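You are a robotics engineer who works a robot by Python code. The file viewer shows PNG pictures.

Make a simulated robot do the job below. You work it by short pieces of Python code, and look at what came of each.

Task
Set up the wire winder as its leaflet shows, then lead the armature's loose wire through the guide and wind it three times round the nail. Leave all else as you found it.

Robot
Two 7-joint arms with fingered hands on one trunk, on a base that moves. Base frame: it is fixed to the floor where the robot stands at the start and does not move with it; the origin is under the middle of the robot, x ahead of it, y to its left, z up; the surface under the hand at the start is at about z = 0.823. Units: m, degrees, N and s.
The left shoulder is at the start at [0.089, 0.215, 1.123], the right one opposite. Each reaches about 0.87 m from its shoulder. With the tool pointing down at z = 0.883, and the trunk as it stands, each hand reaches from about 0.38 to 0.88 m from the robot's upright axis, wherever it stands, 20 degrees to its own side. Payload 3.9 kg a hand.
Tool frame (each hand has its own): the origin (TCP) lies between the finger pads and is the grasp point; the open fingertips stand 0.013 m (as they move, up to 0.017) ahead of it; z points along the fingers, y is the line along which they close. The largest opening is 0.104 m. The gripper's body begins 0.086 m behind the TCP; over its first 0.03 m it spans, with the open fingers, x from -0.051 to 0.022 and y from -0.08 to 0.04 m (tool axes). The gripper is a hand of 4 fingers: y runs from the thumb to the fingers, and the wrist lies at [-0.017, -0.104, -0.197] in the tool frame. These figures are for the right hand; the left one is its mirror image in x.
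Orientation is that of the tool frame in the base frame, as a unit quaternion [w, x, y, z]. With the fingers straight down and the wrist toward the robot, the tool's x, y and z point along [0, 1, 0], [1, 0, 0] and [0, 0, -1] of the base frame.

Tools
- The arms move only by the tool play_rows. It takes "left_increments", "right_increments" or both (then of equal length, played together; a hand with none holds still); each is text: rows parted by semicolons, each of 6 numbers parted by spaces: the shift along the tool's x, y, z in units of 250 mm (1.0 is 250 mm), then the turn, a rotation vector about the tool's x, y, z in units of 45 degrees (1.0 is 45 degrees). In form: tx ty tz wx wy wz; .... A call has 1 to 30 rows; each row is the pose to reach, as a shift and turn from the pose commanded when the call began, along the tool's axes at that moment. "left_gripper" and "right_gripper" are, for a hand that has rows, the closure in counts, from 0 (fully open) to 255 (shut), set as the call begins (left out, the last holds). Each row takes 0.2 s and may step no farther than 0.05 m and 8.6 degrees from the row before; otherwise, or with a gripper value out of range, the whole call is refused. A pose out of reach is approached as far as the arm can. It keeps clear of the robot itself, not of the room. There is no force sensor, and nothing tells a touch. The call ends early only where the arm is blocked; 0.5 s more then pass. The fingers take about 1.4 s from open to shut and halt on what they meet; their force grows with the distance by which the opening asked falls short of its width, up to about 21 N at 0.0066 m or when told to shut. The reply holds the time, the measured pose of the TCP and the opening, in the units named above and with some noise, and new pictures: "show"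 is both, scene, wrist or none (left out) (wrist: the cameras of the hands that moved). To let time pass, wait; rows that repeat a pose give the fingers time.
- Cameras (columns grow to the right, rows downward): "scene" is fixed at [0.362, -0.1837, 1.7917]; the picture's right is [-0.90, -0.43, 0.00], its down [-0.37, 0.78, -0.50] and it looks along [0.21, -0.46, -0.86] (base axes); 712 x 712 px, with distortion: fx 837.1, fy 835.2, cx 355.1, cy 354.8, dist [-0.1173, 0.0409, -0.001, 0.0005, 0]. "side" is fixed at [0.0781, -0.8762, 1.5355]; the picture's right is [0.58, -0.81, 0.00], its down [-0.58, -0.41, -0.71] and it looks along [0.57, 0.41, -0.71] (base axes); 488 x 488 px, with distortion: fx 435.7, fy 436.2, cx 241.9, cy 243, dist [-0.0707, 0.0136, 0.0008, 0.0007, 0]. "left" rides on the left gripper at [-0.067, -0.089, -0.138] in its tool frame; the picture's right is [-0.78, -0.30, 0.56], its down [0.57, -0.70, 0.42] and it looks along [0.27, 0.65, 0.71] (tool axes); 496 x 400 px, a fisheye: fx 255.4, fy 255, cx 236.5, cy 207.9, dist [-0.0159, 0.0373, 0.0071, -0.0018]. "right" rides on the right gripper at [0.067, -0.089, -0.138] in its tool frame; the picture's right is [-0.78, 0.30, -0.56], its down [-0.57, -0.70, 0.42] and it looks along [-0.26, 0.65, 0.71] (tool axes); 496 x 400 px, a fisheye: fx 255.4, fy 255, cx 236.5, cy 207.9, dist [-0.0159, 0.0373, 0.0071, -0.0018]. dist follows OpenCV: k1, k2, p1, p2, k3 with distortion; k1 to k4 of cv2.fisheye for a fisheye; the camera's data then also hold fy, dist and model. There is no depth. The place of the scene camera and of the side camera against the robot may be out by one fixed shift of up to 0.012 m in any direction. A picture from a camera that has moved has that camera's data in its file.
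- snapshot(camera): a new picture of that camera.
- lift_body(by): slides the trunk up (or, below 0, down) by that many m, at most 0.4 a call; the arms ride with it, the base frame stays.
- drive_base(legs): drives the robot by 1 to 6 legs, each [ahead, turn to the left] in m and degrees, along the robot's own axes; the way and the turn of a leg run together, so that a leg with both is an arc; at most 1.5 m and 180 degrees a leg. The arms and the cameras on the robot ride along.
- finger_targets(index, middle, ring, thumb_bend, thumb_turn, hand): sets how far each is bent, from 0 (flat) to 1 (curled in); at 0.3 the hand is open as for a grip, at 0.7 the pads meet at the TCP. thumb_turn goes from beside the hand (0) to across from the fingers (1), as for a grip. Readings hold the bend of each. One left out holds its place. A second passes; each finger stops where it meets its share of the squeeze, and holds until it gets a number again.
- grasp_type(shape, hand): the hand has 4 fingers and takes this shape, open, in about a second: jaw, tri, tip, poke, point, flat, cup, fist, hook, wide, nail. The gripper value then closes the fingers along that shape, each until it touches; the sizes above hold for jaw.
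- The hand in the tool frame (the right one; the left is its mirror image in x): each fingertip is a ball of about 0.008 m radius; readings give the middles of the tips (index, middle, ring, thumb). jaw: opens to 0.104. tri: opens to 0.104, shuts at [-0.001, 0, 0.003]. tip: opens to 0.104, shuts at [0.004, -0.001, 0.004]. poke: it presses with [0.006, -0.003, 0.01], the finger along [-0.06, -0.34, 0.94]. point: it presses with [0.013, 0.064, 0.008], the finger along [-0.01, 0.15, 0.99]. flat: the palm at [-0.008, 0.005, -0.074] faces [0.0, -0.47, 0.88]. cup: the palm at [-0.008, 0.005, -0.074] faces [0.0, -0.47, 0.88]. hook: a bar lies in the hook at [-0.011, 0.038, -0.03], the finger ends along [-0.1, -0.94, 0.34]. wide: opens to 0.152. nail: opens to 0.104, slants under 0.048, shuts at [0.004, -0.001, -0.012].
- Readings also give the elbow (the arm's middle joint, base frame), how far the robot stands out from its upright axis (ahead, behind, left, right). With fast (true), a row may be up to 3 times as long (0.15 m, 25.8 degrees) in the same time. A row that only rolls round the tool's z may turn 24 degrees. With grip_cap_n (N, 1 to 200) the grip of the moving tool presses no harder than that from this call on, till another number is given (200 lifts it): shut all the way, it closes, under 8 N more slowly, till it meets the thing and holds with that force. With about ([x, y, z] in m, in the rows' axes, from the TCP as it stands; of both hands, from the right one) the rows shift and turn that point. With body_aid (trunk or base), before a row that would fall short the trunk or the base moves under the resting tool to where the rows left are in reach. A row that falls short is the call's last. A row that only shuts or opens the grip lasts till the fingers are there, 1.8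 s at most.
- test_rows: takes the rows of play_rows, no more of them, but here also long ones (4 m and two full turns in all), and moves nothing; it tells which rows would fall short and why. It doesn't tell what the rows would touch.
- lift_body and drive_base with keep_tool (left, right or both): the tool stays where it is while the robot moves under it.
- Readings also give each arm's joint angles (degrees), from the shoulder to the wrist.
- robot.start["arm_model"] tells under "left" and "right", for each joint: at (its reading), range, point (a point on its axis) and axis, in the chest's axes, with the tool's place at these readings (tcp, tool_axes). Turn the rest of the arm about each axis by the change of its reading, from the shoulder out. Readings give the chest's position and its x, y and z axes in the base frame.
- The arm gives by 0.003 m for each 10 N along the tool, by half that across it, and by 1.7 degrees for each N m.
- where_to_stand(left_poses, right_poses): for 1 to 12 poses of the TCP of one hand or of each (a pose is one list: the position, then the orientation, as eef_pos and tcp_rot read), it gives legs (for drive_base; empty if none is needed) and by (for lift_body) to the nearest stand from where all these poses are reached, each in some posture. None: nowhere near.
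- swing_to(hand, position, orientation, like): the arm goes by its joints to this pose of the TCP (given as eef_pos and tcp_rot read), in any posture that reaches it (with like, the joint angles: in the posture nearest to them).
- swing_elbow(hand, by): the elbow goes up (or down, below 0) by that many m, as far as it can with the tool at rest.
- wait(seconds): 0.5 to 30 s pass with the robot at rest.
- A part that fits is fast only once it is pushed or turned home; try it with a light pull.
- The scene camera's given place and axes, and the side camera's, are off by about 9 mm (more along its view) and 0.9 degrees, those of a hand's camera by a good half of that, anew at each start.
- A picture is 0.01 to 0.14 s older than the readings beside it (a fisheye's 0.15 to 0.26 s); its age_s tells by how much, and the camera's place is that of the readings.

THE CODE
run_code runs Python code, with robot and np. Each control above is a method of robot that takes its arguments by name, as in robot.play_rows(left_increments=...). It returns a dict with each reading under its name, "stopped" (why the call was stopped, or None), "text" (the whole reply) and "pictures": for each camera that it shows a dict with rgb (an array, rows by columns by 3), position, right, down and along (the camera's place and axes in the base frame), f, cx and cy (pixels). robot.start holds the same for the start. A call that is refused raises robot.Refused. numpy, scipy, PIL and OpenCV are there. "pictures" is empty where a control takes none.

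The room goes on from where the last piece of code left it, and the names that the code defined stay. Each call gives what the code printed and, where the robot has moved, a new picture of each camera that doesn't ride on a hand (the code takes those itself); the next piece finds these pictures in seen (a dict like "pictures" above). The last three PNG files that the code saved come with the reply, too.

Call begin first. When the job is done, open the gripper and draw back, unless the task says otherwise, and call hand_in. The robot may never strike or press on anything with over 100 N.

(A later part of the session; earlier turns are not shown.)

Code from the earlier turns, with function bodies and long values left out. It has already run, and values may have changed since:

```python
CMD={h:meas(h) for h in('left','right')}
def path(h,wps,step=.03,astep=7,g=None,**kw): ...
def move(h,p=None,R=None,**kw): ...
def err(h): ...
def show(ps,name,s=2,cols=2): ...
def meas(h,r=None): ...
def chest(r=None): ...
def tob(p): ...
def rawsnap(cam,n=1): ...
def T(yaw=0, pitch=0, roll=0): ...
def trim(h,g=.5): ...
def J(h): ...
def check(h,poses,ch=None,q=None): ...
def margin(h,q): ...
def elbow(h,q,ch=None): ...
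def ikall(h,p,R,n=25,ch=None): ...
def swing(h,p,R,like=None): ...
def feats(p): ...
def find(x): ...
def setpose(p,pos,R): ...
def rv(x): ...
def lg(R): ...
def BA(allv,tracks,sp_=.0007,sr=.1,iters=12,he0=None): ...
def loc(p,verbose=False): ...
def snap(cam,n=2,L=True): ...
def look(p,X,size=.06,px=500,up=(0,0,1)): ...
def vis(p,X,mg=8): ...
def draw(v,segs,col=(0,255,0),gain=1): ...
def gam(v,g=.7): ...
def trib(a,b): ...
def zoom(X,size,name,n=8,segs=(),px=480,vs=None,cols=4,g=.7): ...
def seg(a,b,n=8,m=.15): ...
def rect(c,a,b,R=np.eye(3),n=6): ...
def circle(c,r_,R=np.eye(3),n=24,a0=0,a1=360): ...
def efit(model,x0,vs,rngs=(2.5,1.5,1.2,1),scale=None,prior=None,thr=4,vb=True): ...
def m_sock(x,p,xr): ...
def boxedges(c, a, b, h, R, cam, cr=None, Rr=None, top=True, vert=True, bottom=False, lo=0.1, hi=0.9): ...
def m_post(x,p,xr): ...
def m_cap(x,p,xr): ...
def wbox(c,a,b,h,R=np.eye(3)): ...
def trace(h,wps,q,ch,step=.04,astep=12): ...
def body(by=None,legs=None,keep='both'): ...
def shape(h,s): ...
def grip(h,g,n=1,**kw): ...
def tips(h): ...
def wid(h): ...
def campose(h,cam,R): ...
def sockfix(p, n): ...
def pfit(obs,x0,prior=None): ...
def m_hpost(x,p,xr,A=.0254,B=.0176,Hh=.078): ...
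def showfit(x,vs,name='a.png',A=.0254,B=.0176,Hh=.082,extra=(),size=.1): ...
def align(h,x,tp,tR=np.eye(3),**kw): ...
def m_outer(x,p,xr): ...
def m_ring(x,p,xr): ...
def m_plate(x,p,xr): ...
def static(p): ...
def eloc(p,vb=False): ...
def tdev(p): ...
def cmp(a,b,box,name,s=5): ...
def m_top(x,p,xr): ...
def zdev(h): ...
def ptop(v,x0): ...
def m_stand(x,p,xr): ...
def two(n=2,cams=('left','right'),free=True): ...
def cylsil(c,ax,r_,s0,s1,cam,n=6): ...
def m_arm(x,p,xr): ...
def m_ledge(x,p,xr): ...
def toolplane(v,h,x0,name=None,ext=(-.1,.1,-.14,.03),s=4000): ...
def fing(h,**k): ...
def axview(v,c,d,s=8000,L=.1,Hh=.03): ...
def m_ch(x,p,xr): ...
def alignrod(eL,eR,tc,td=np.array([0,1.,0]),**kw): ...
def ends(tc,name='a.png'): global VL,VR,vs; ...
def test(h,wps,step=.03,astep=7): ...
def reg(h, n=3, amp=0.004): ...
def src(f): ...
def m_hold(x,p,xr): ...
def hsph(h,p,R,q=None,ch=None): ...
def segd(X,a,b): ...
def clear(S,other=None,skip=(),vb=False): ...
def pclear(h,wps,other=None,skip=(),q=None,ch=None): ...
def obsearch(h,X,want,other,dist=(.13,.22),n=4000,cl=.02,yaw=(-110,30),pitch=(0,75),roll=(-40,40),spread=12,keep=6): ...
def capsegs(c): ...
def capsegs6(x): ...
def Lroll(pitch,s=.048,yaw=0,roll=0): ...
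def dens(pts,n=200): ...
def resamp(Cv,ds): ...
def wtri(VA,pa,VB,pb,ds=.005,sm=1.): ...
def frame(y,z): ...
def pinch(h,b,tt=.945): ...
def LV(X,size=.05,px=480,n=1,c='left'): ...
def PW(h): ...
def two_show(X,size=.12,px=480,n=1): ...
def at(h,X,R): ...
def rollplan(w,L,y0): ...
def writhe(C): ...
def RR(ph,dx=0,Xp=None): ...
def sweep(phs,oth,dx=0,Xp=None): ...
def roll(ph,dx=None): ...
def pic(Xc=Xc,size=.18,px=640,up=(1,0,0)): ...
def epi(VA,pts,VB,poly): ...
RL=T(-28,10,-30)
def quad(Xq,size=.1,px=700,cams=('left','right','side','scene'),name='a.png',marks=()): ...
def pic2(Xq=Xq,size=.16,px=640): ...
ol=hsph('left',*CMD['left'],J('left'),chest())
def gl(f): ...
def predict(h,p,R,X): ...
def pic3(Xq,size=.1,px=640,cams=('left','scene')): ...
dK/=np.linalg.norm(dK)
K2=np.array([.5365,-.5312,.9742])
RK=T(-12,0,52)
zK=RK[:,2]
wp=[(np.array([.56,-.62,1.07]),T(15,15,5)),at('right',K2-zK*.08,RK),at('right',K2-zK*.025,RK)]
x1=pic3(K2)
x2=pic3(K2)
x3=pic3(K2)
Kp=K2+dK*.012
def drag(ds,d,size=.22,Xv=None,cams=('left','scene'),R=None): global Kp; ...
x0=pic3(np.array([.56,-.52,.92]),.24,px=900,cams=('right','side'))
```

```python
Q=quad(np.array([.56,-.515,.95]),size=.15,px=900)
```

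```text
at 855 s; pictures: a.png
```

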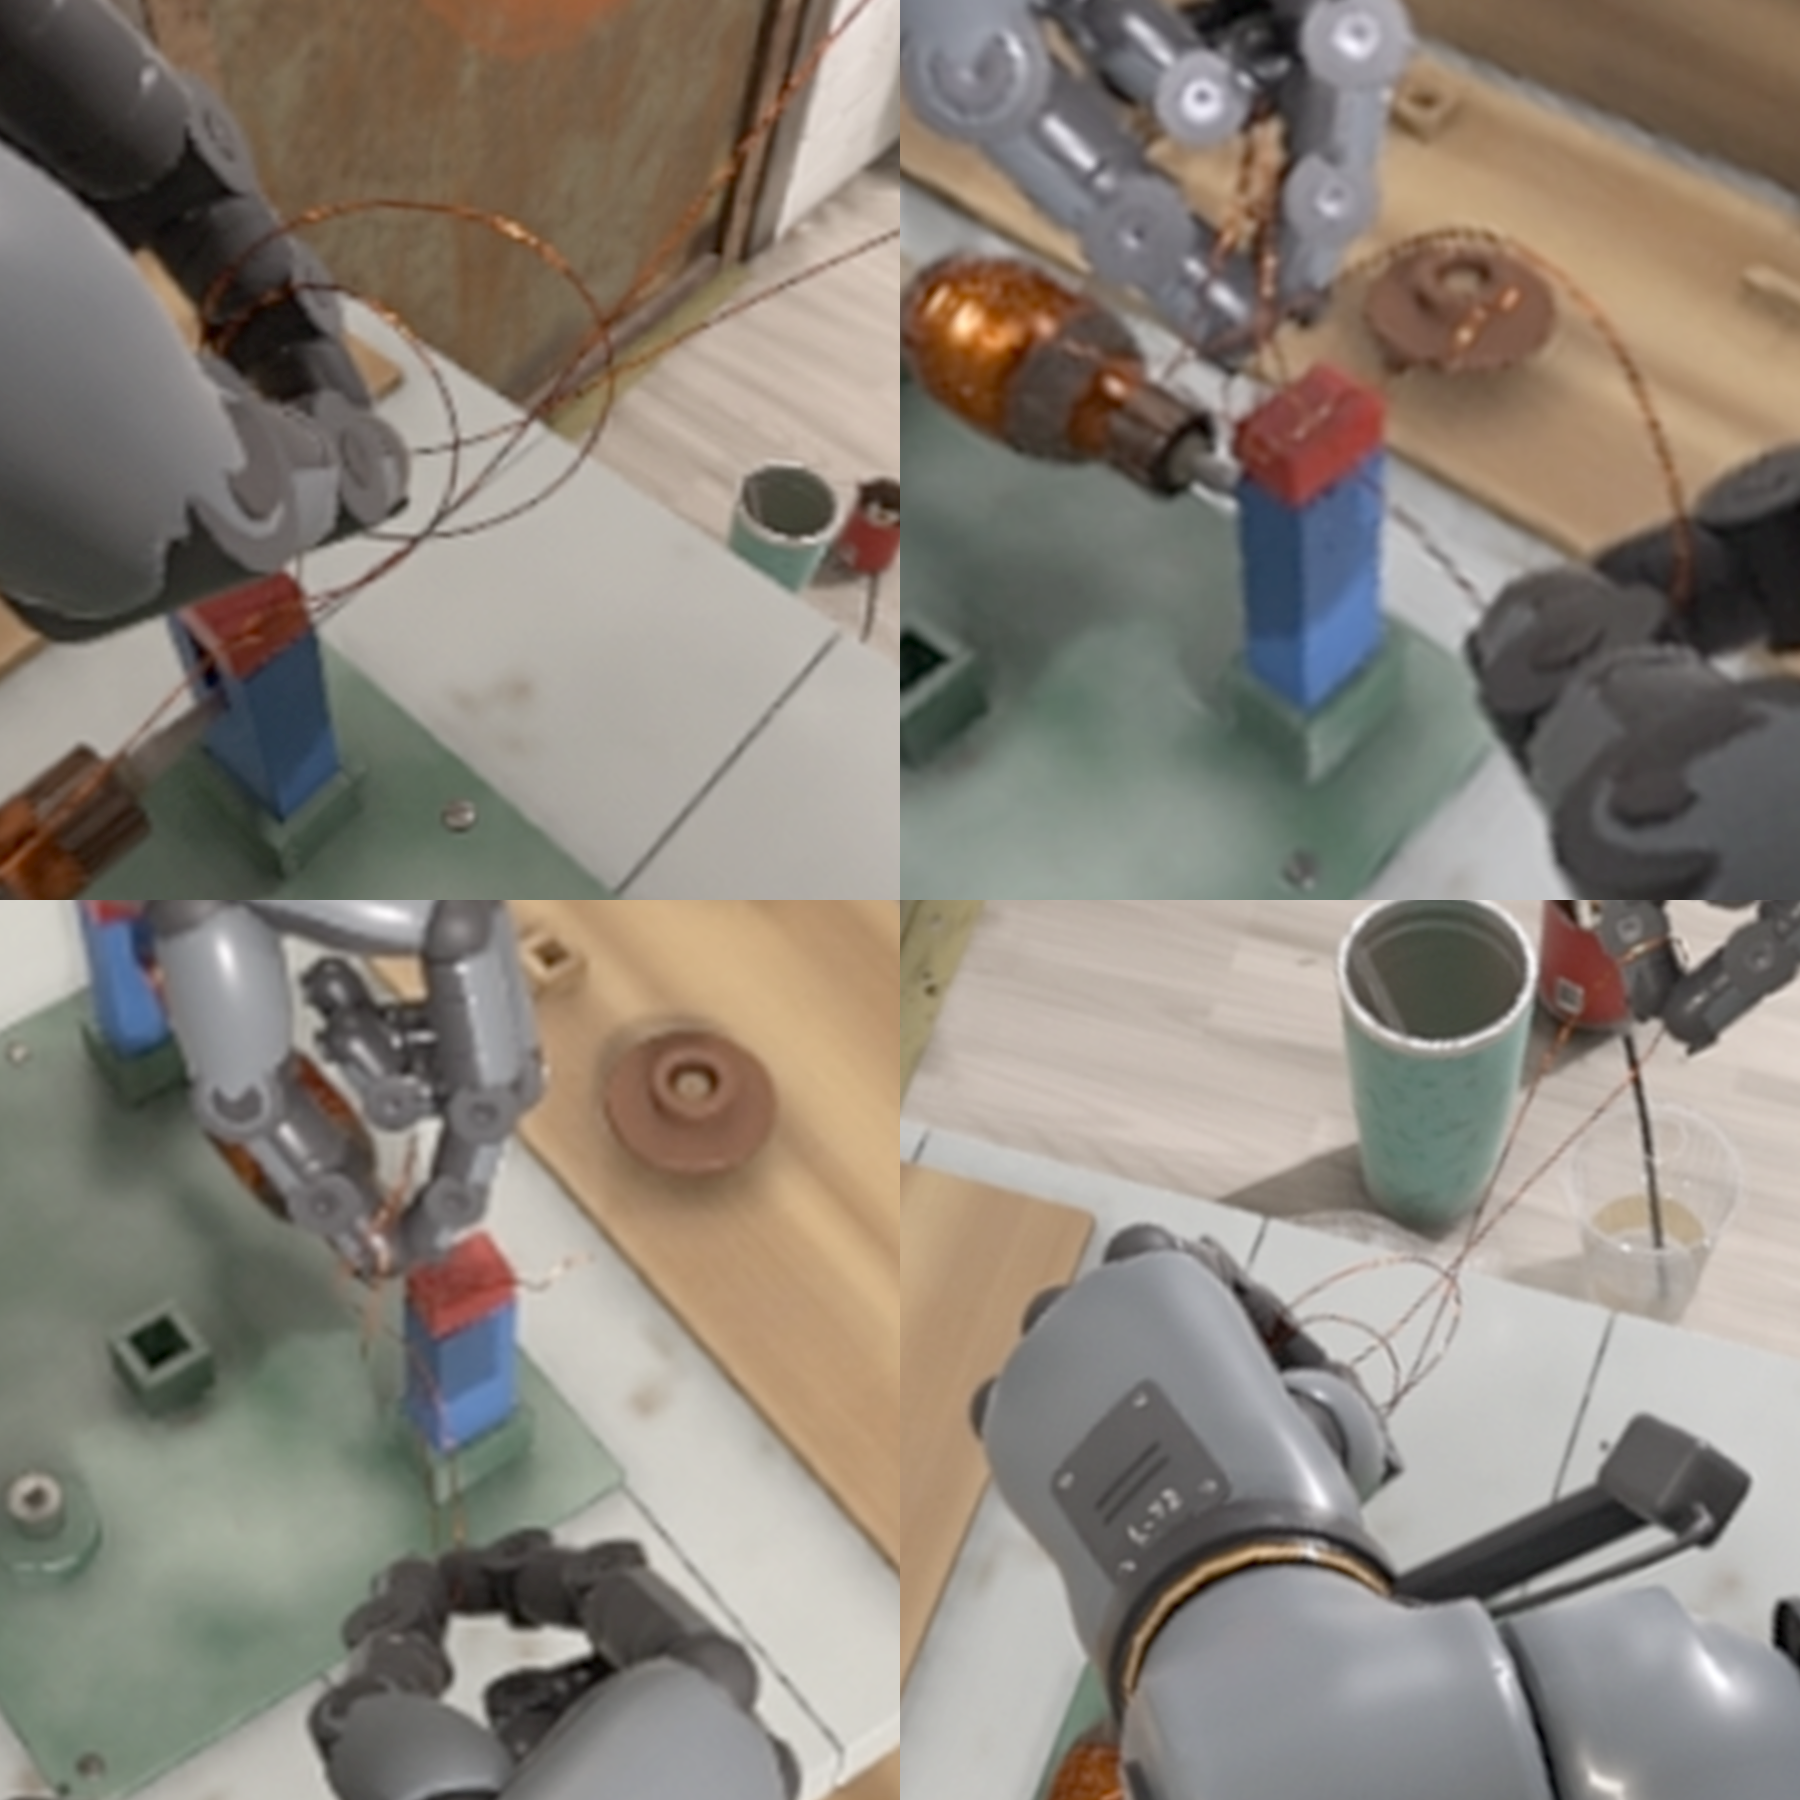

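```python
ln=PW('left')-Kp;ln/=np.linalg.norm(ln);Rb=CMD['right'][1]
wp=[at('right',Kp,rv(ln*np.radians(a_))@Rb) for a_ in(20,40,60,80)]
print(pclear('right',wp,ol,skip=('coil','tail','tail2')))
xs=[]
for a_ in(25,50,75):
    Kp=Kp-ln*.004
    path('right',[at('right',Kp,rv(ln*np.radians(a_))@Rb)],step=.004,astep=5);xs.append(pic3(np.array([.54,-.54,.96]),.2,cams=('left','side')))
show([x[0] for x in xs]+[x[1] for x in xs],'a.png',1,3);print(J('right'))
```

```text
(np.float64(0.093), 'other', 'margin', 14, 'err', np.float64(0.0), array([  3.,  58.,  -3., 122.,  89., -71., 122.]))
[5.4, 24.0, 11.1, 122.6, 66.7, -100.0, 112.3]
at 859 s; pictures: scene, side, a.png
```

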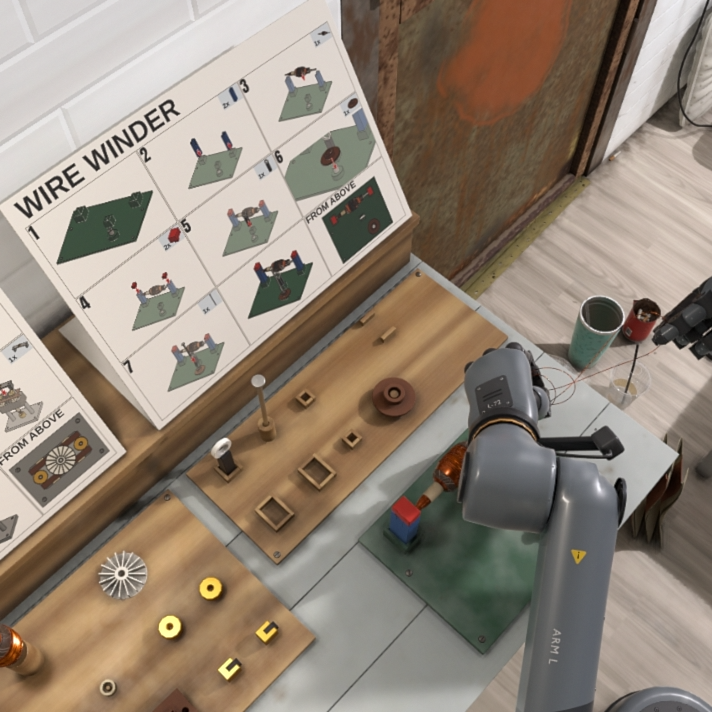

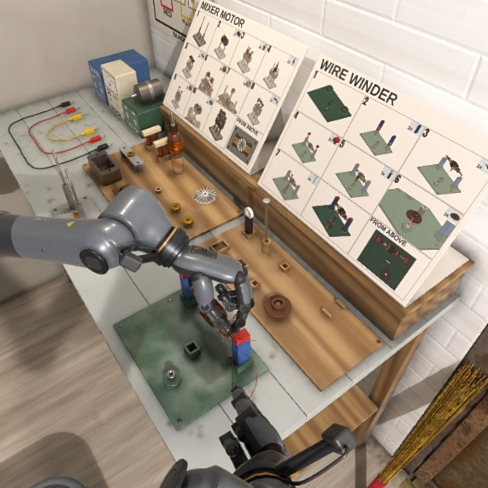

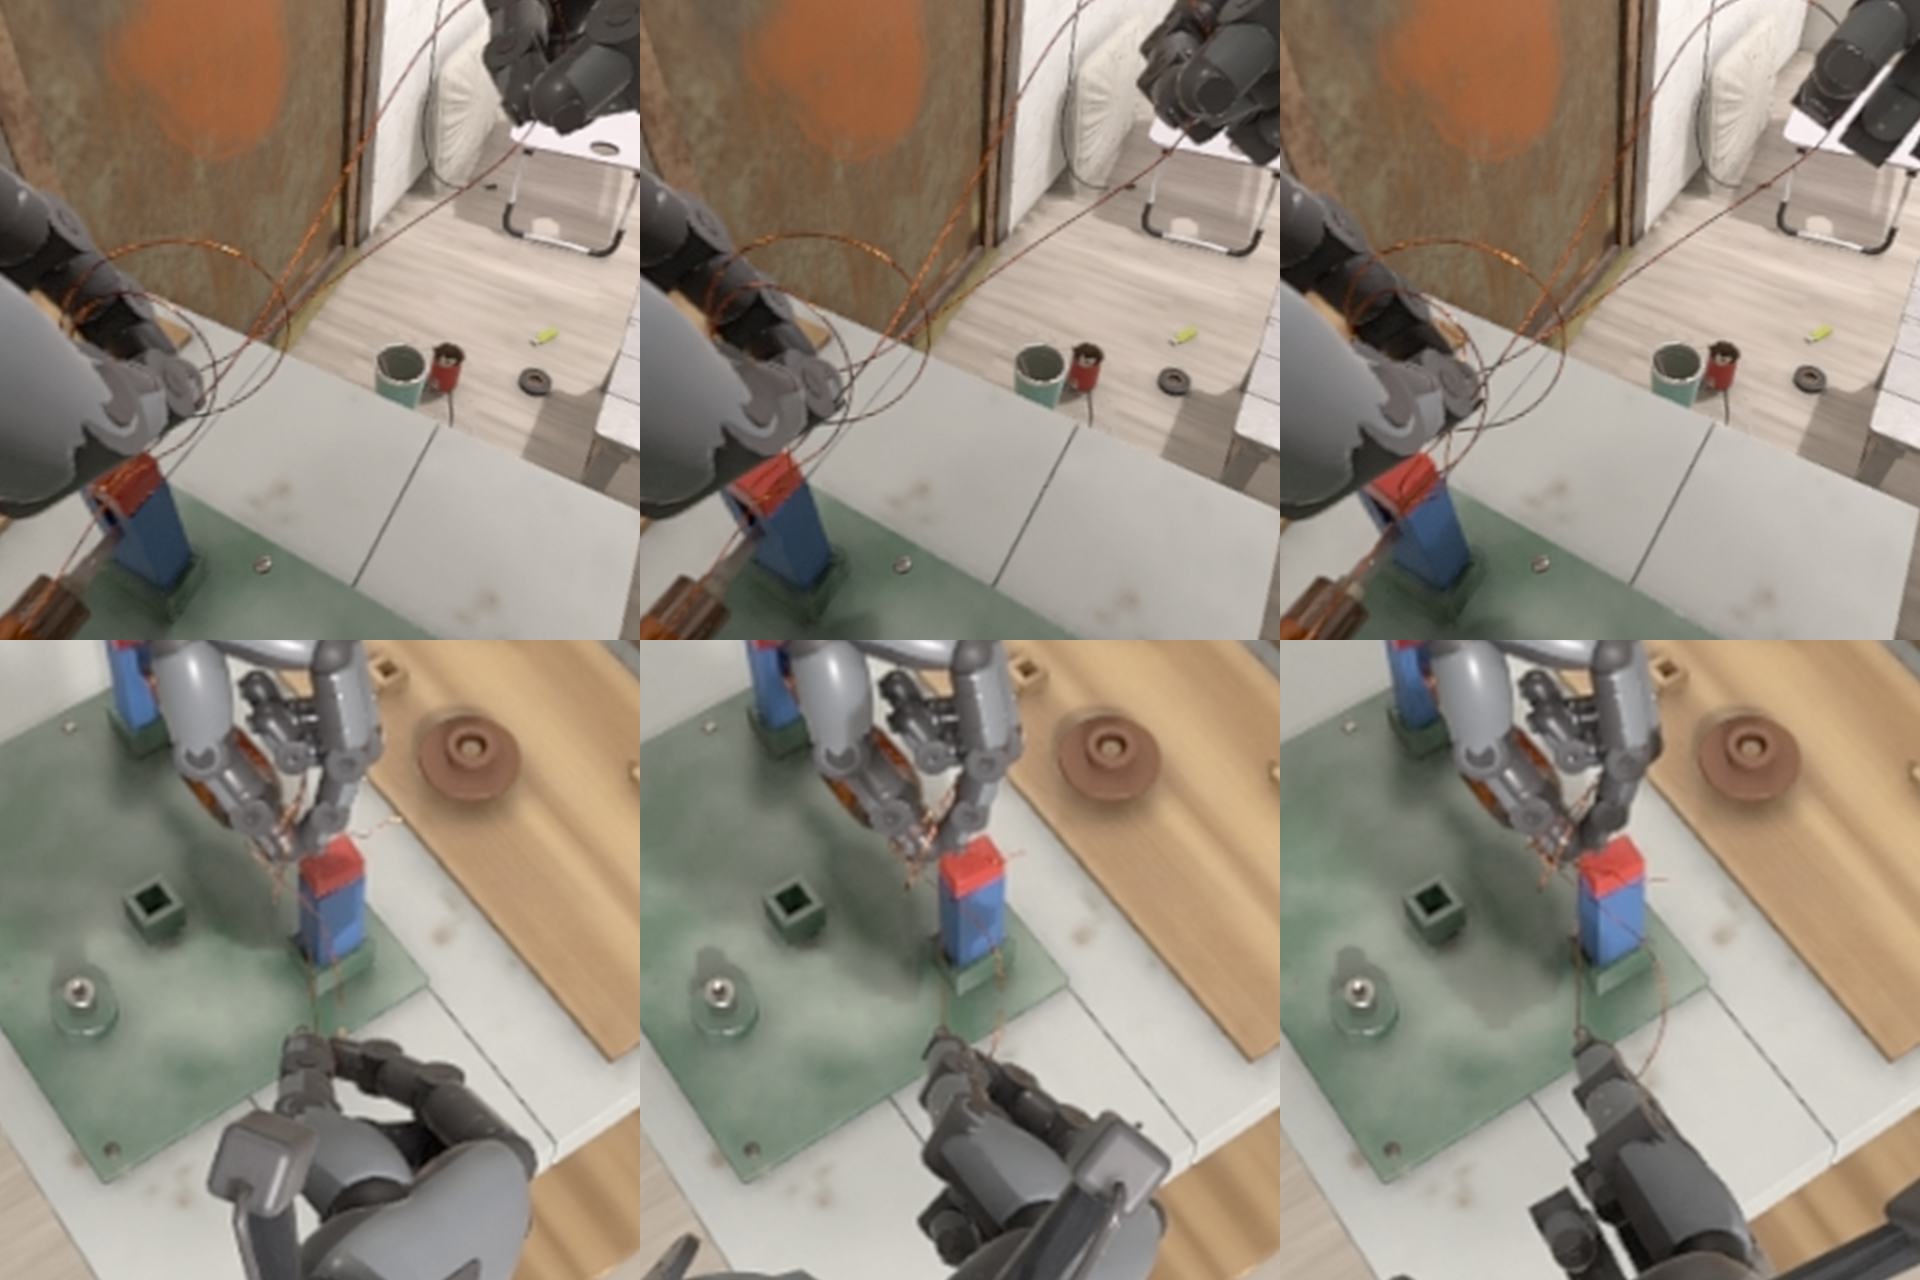

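```python
x0=pic3(np.array([.55,-.53,.96]),.16,px=900,cams=('right','left'));show(x0,'b.png',1,2)
drag((.012,.012,.012),-ln,cams=('left','right'),size=.2,Xv=np.array([.53,-.555,.975]))
```

```text
[ 0.4816 -0.6347  1.0327] [2.8, 29.5, 15.4, 124.2, 73.8, -100.0, 112.4]
at 862 s; pictures: scene, side, b.png, a.png
```

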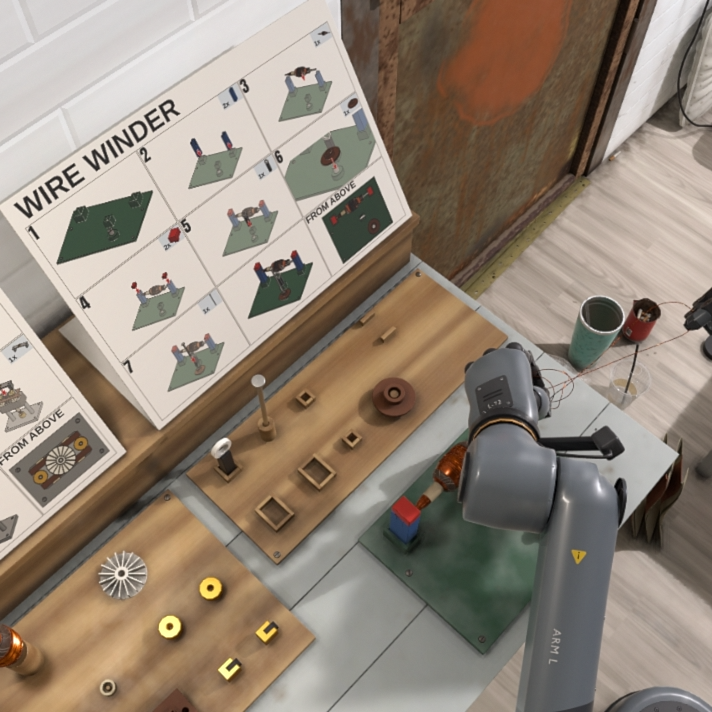

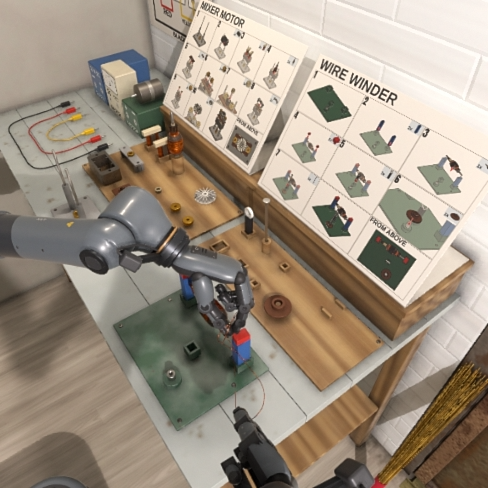

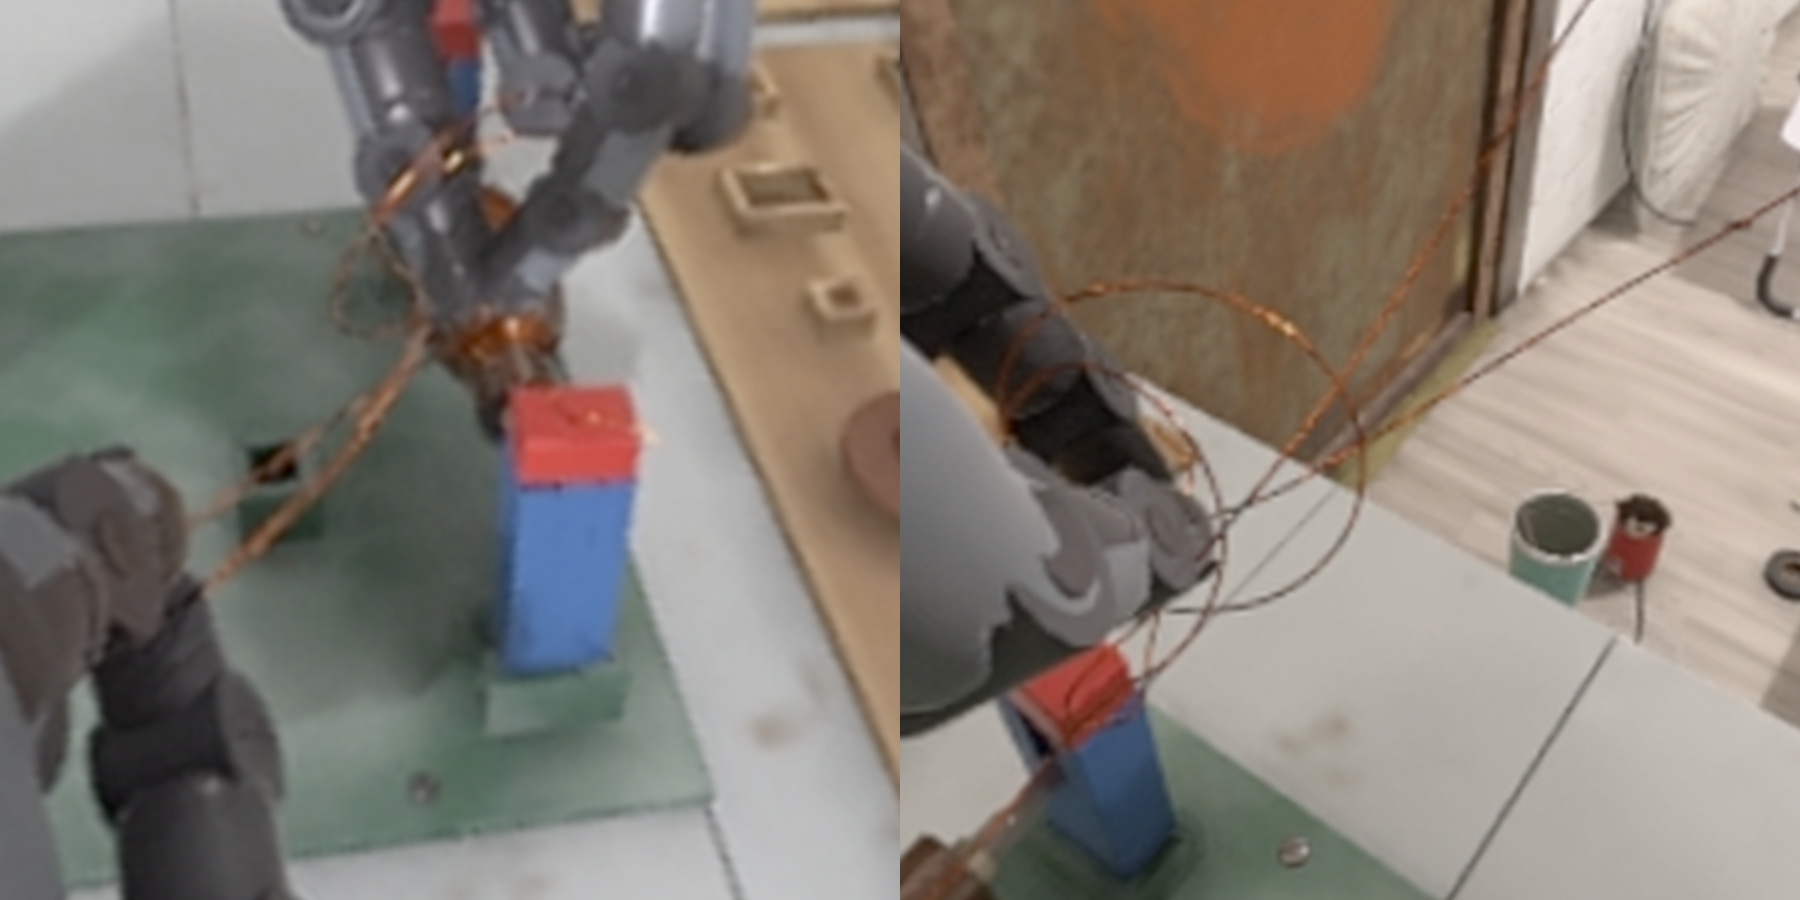

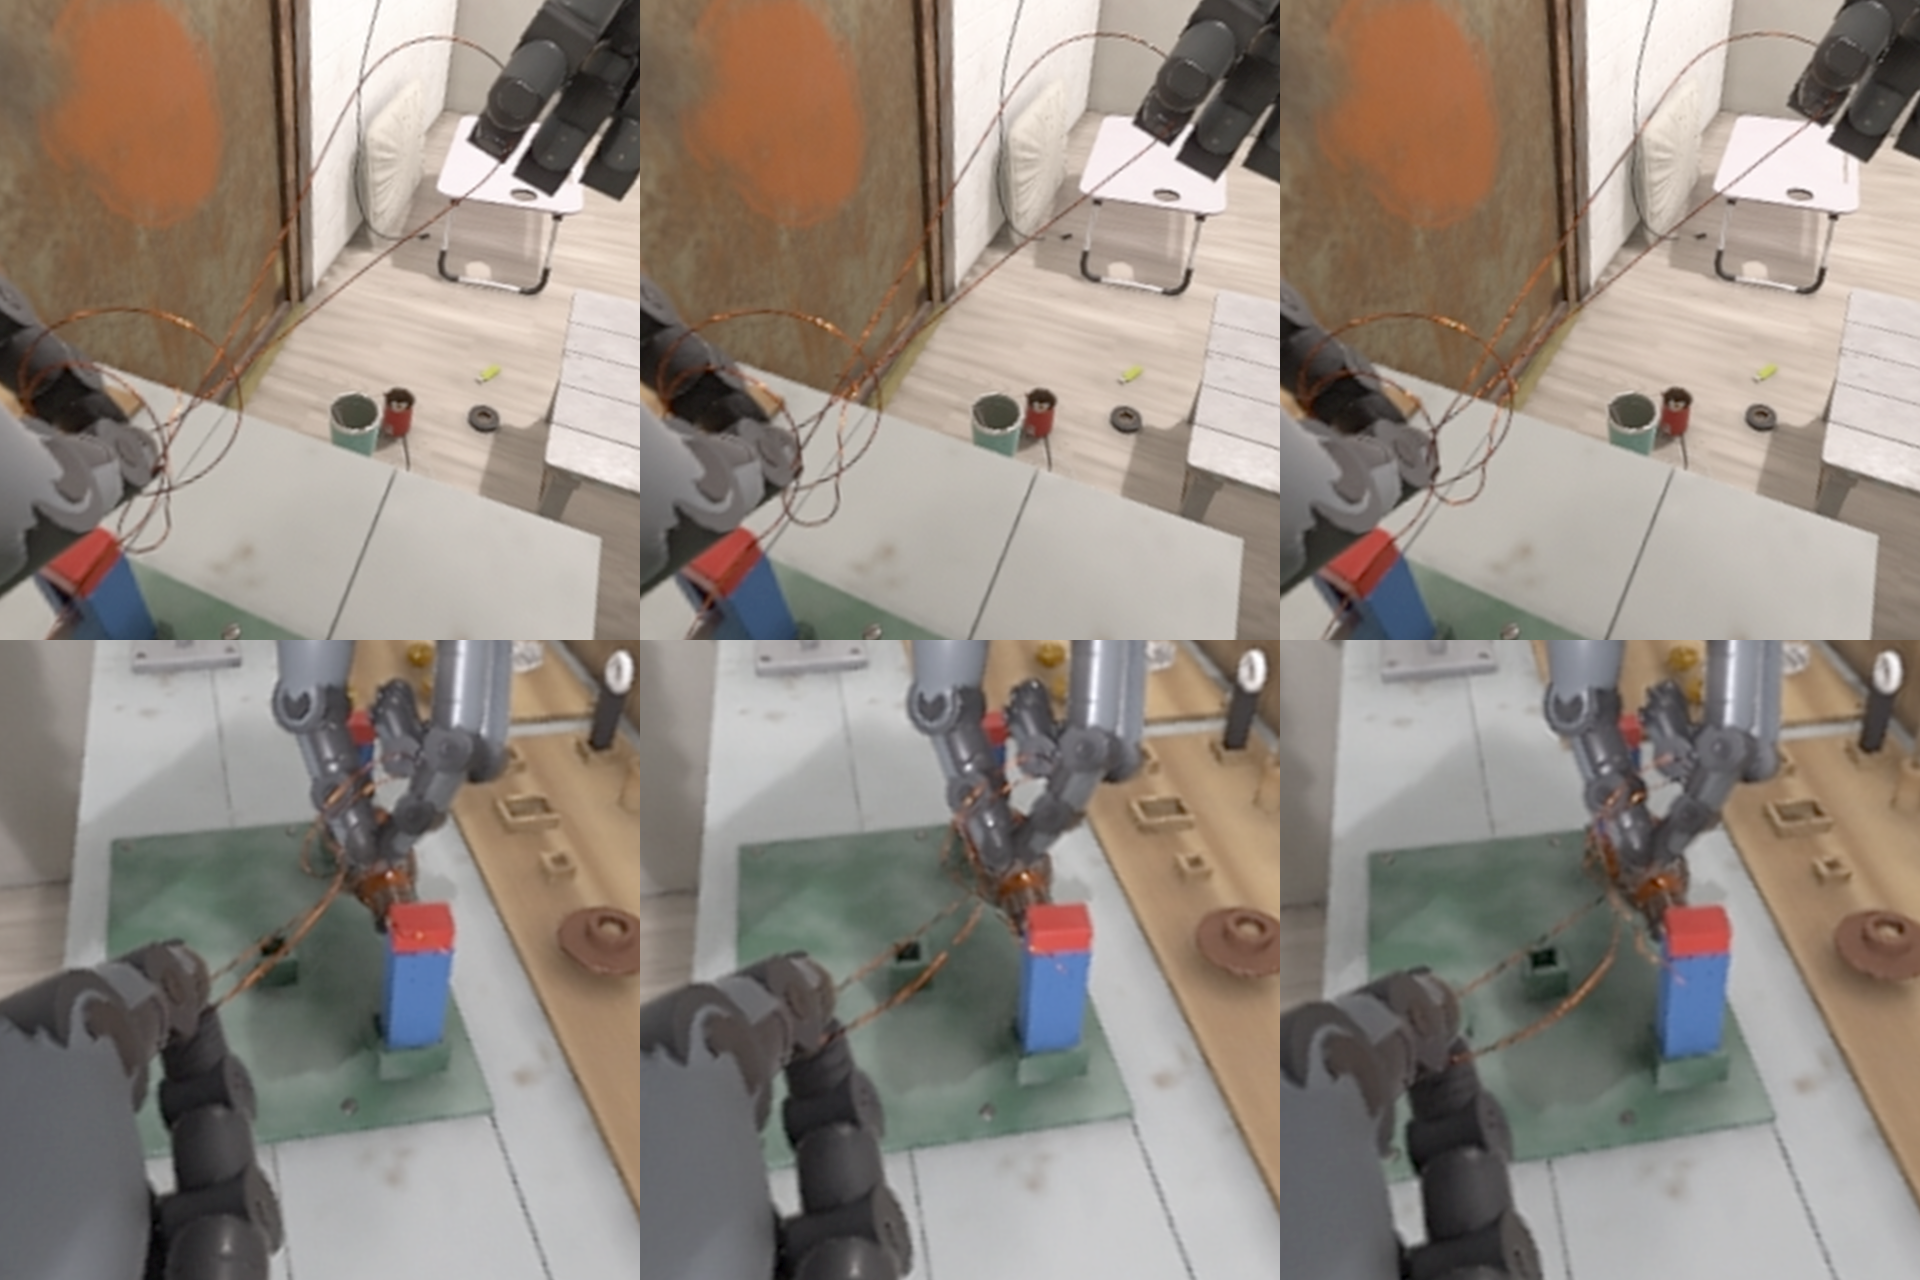

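```python
Kp=Kp+ln*.008;path('right',[at('right',Kp,CMD['right'][1])],step=.004)
Q=quad(Kp+ln*.035,size=.16,px=900,marks=[PW('right')]);print(CMD['right'][1].round(2))
```

```text
[[ 0.95  0.28  0.16]
 [-0.09 -0.23  0.97]
 [ 0.3  -0.93 -0.2 ]]
at 863 s; pictures: scene, side, a.png
```

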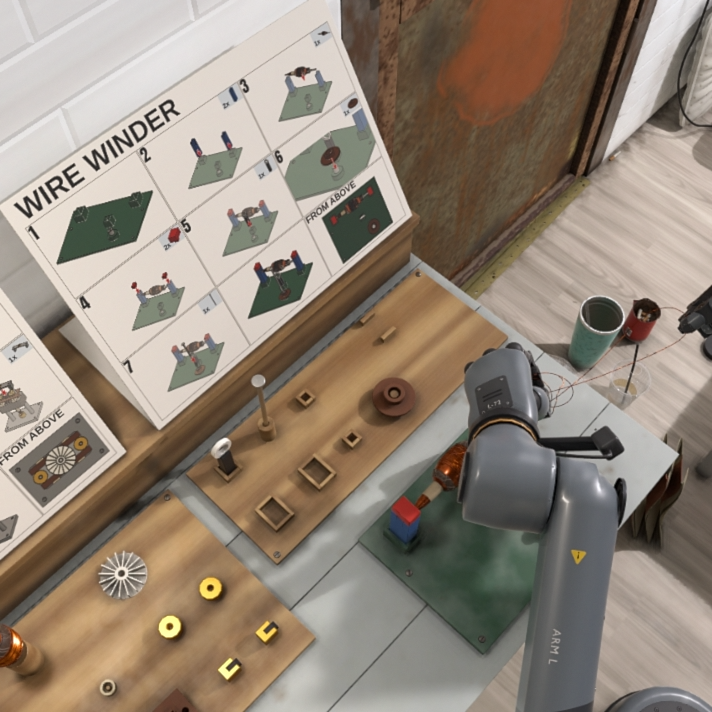

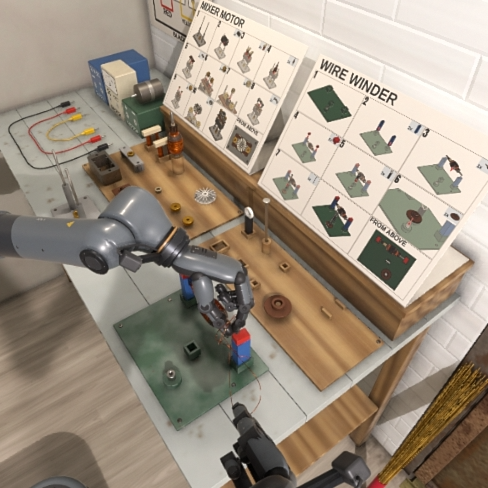

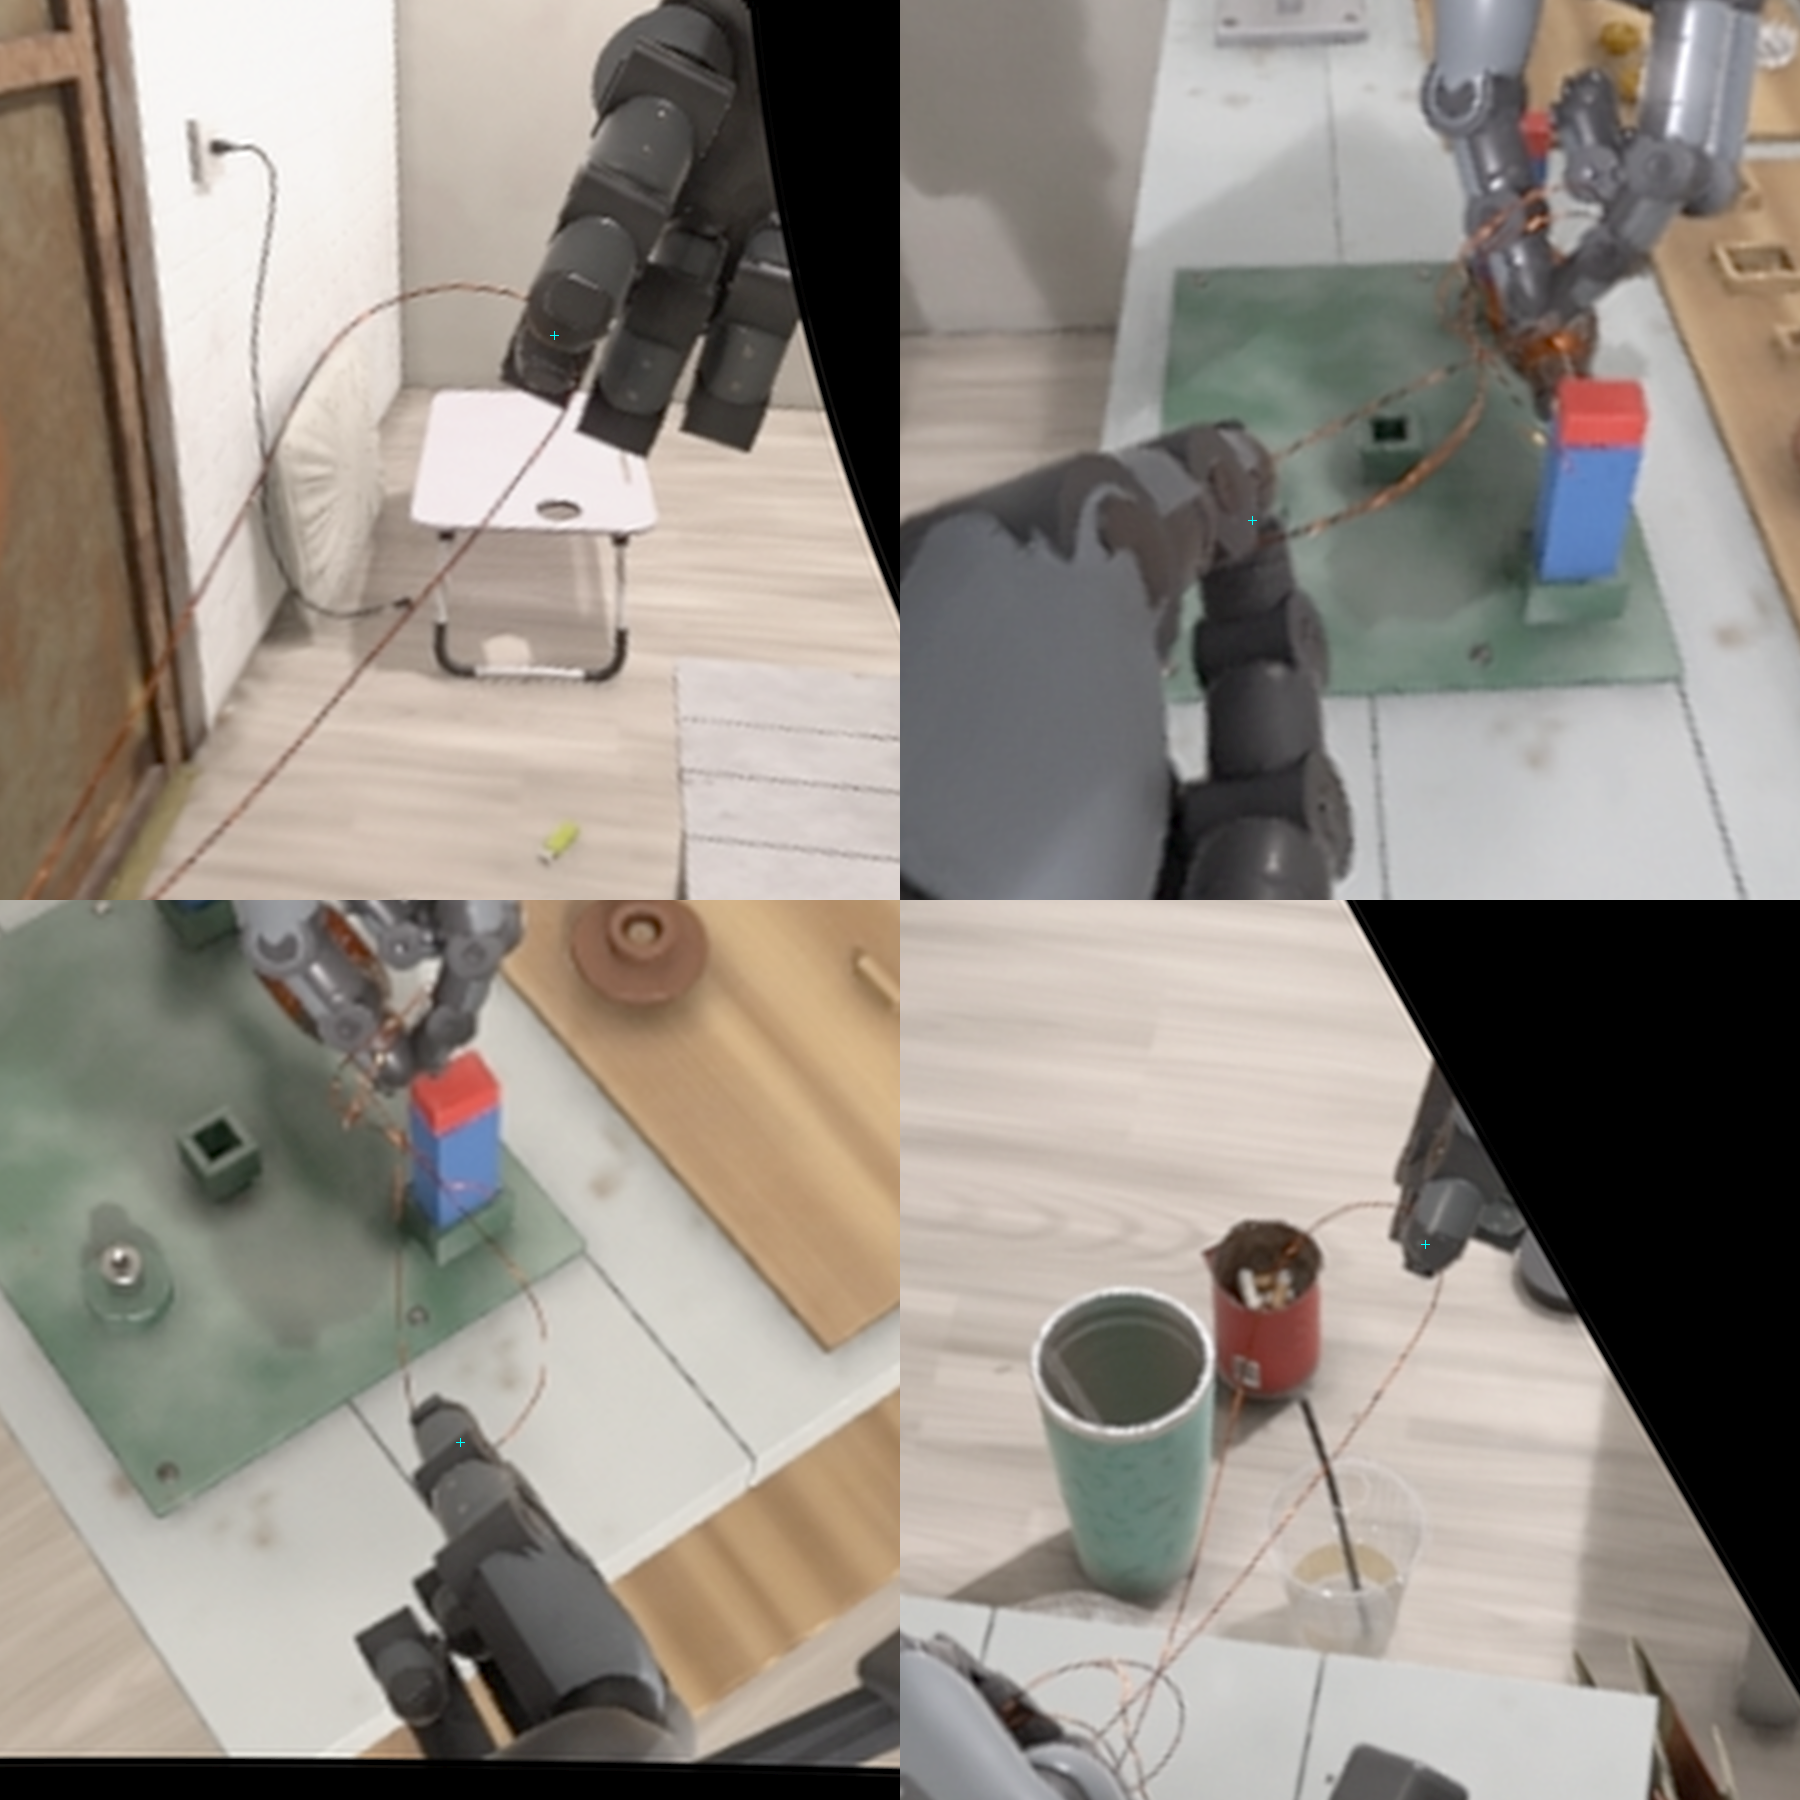

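```python
pinch('left',.70);fing('left',index=.45)
dL=RL@np.array([0,-.5,-.86]);xs=[];p0_=CMD['left'][0].copy()
for s_ in(.012,.026,.045):
    move('left',p0_+dL*s_,step=.005);xs.append(pic3(np.array([.555,-.505,.965]),.14,cams=('left','side')))
show([x[0] for x in xs]+[x[1] for x in xs],'a.png',1,3)
```

```text
pinch 0.7 [-0.0065  0.0069  0.0032] [-0.0072 -0.0101  0.0029] [0.71, 0.93, 0.95, 0.69, 0.97]
at 870 s; pictures: scene, side, a.png
```

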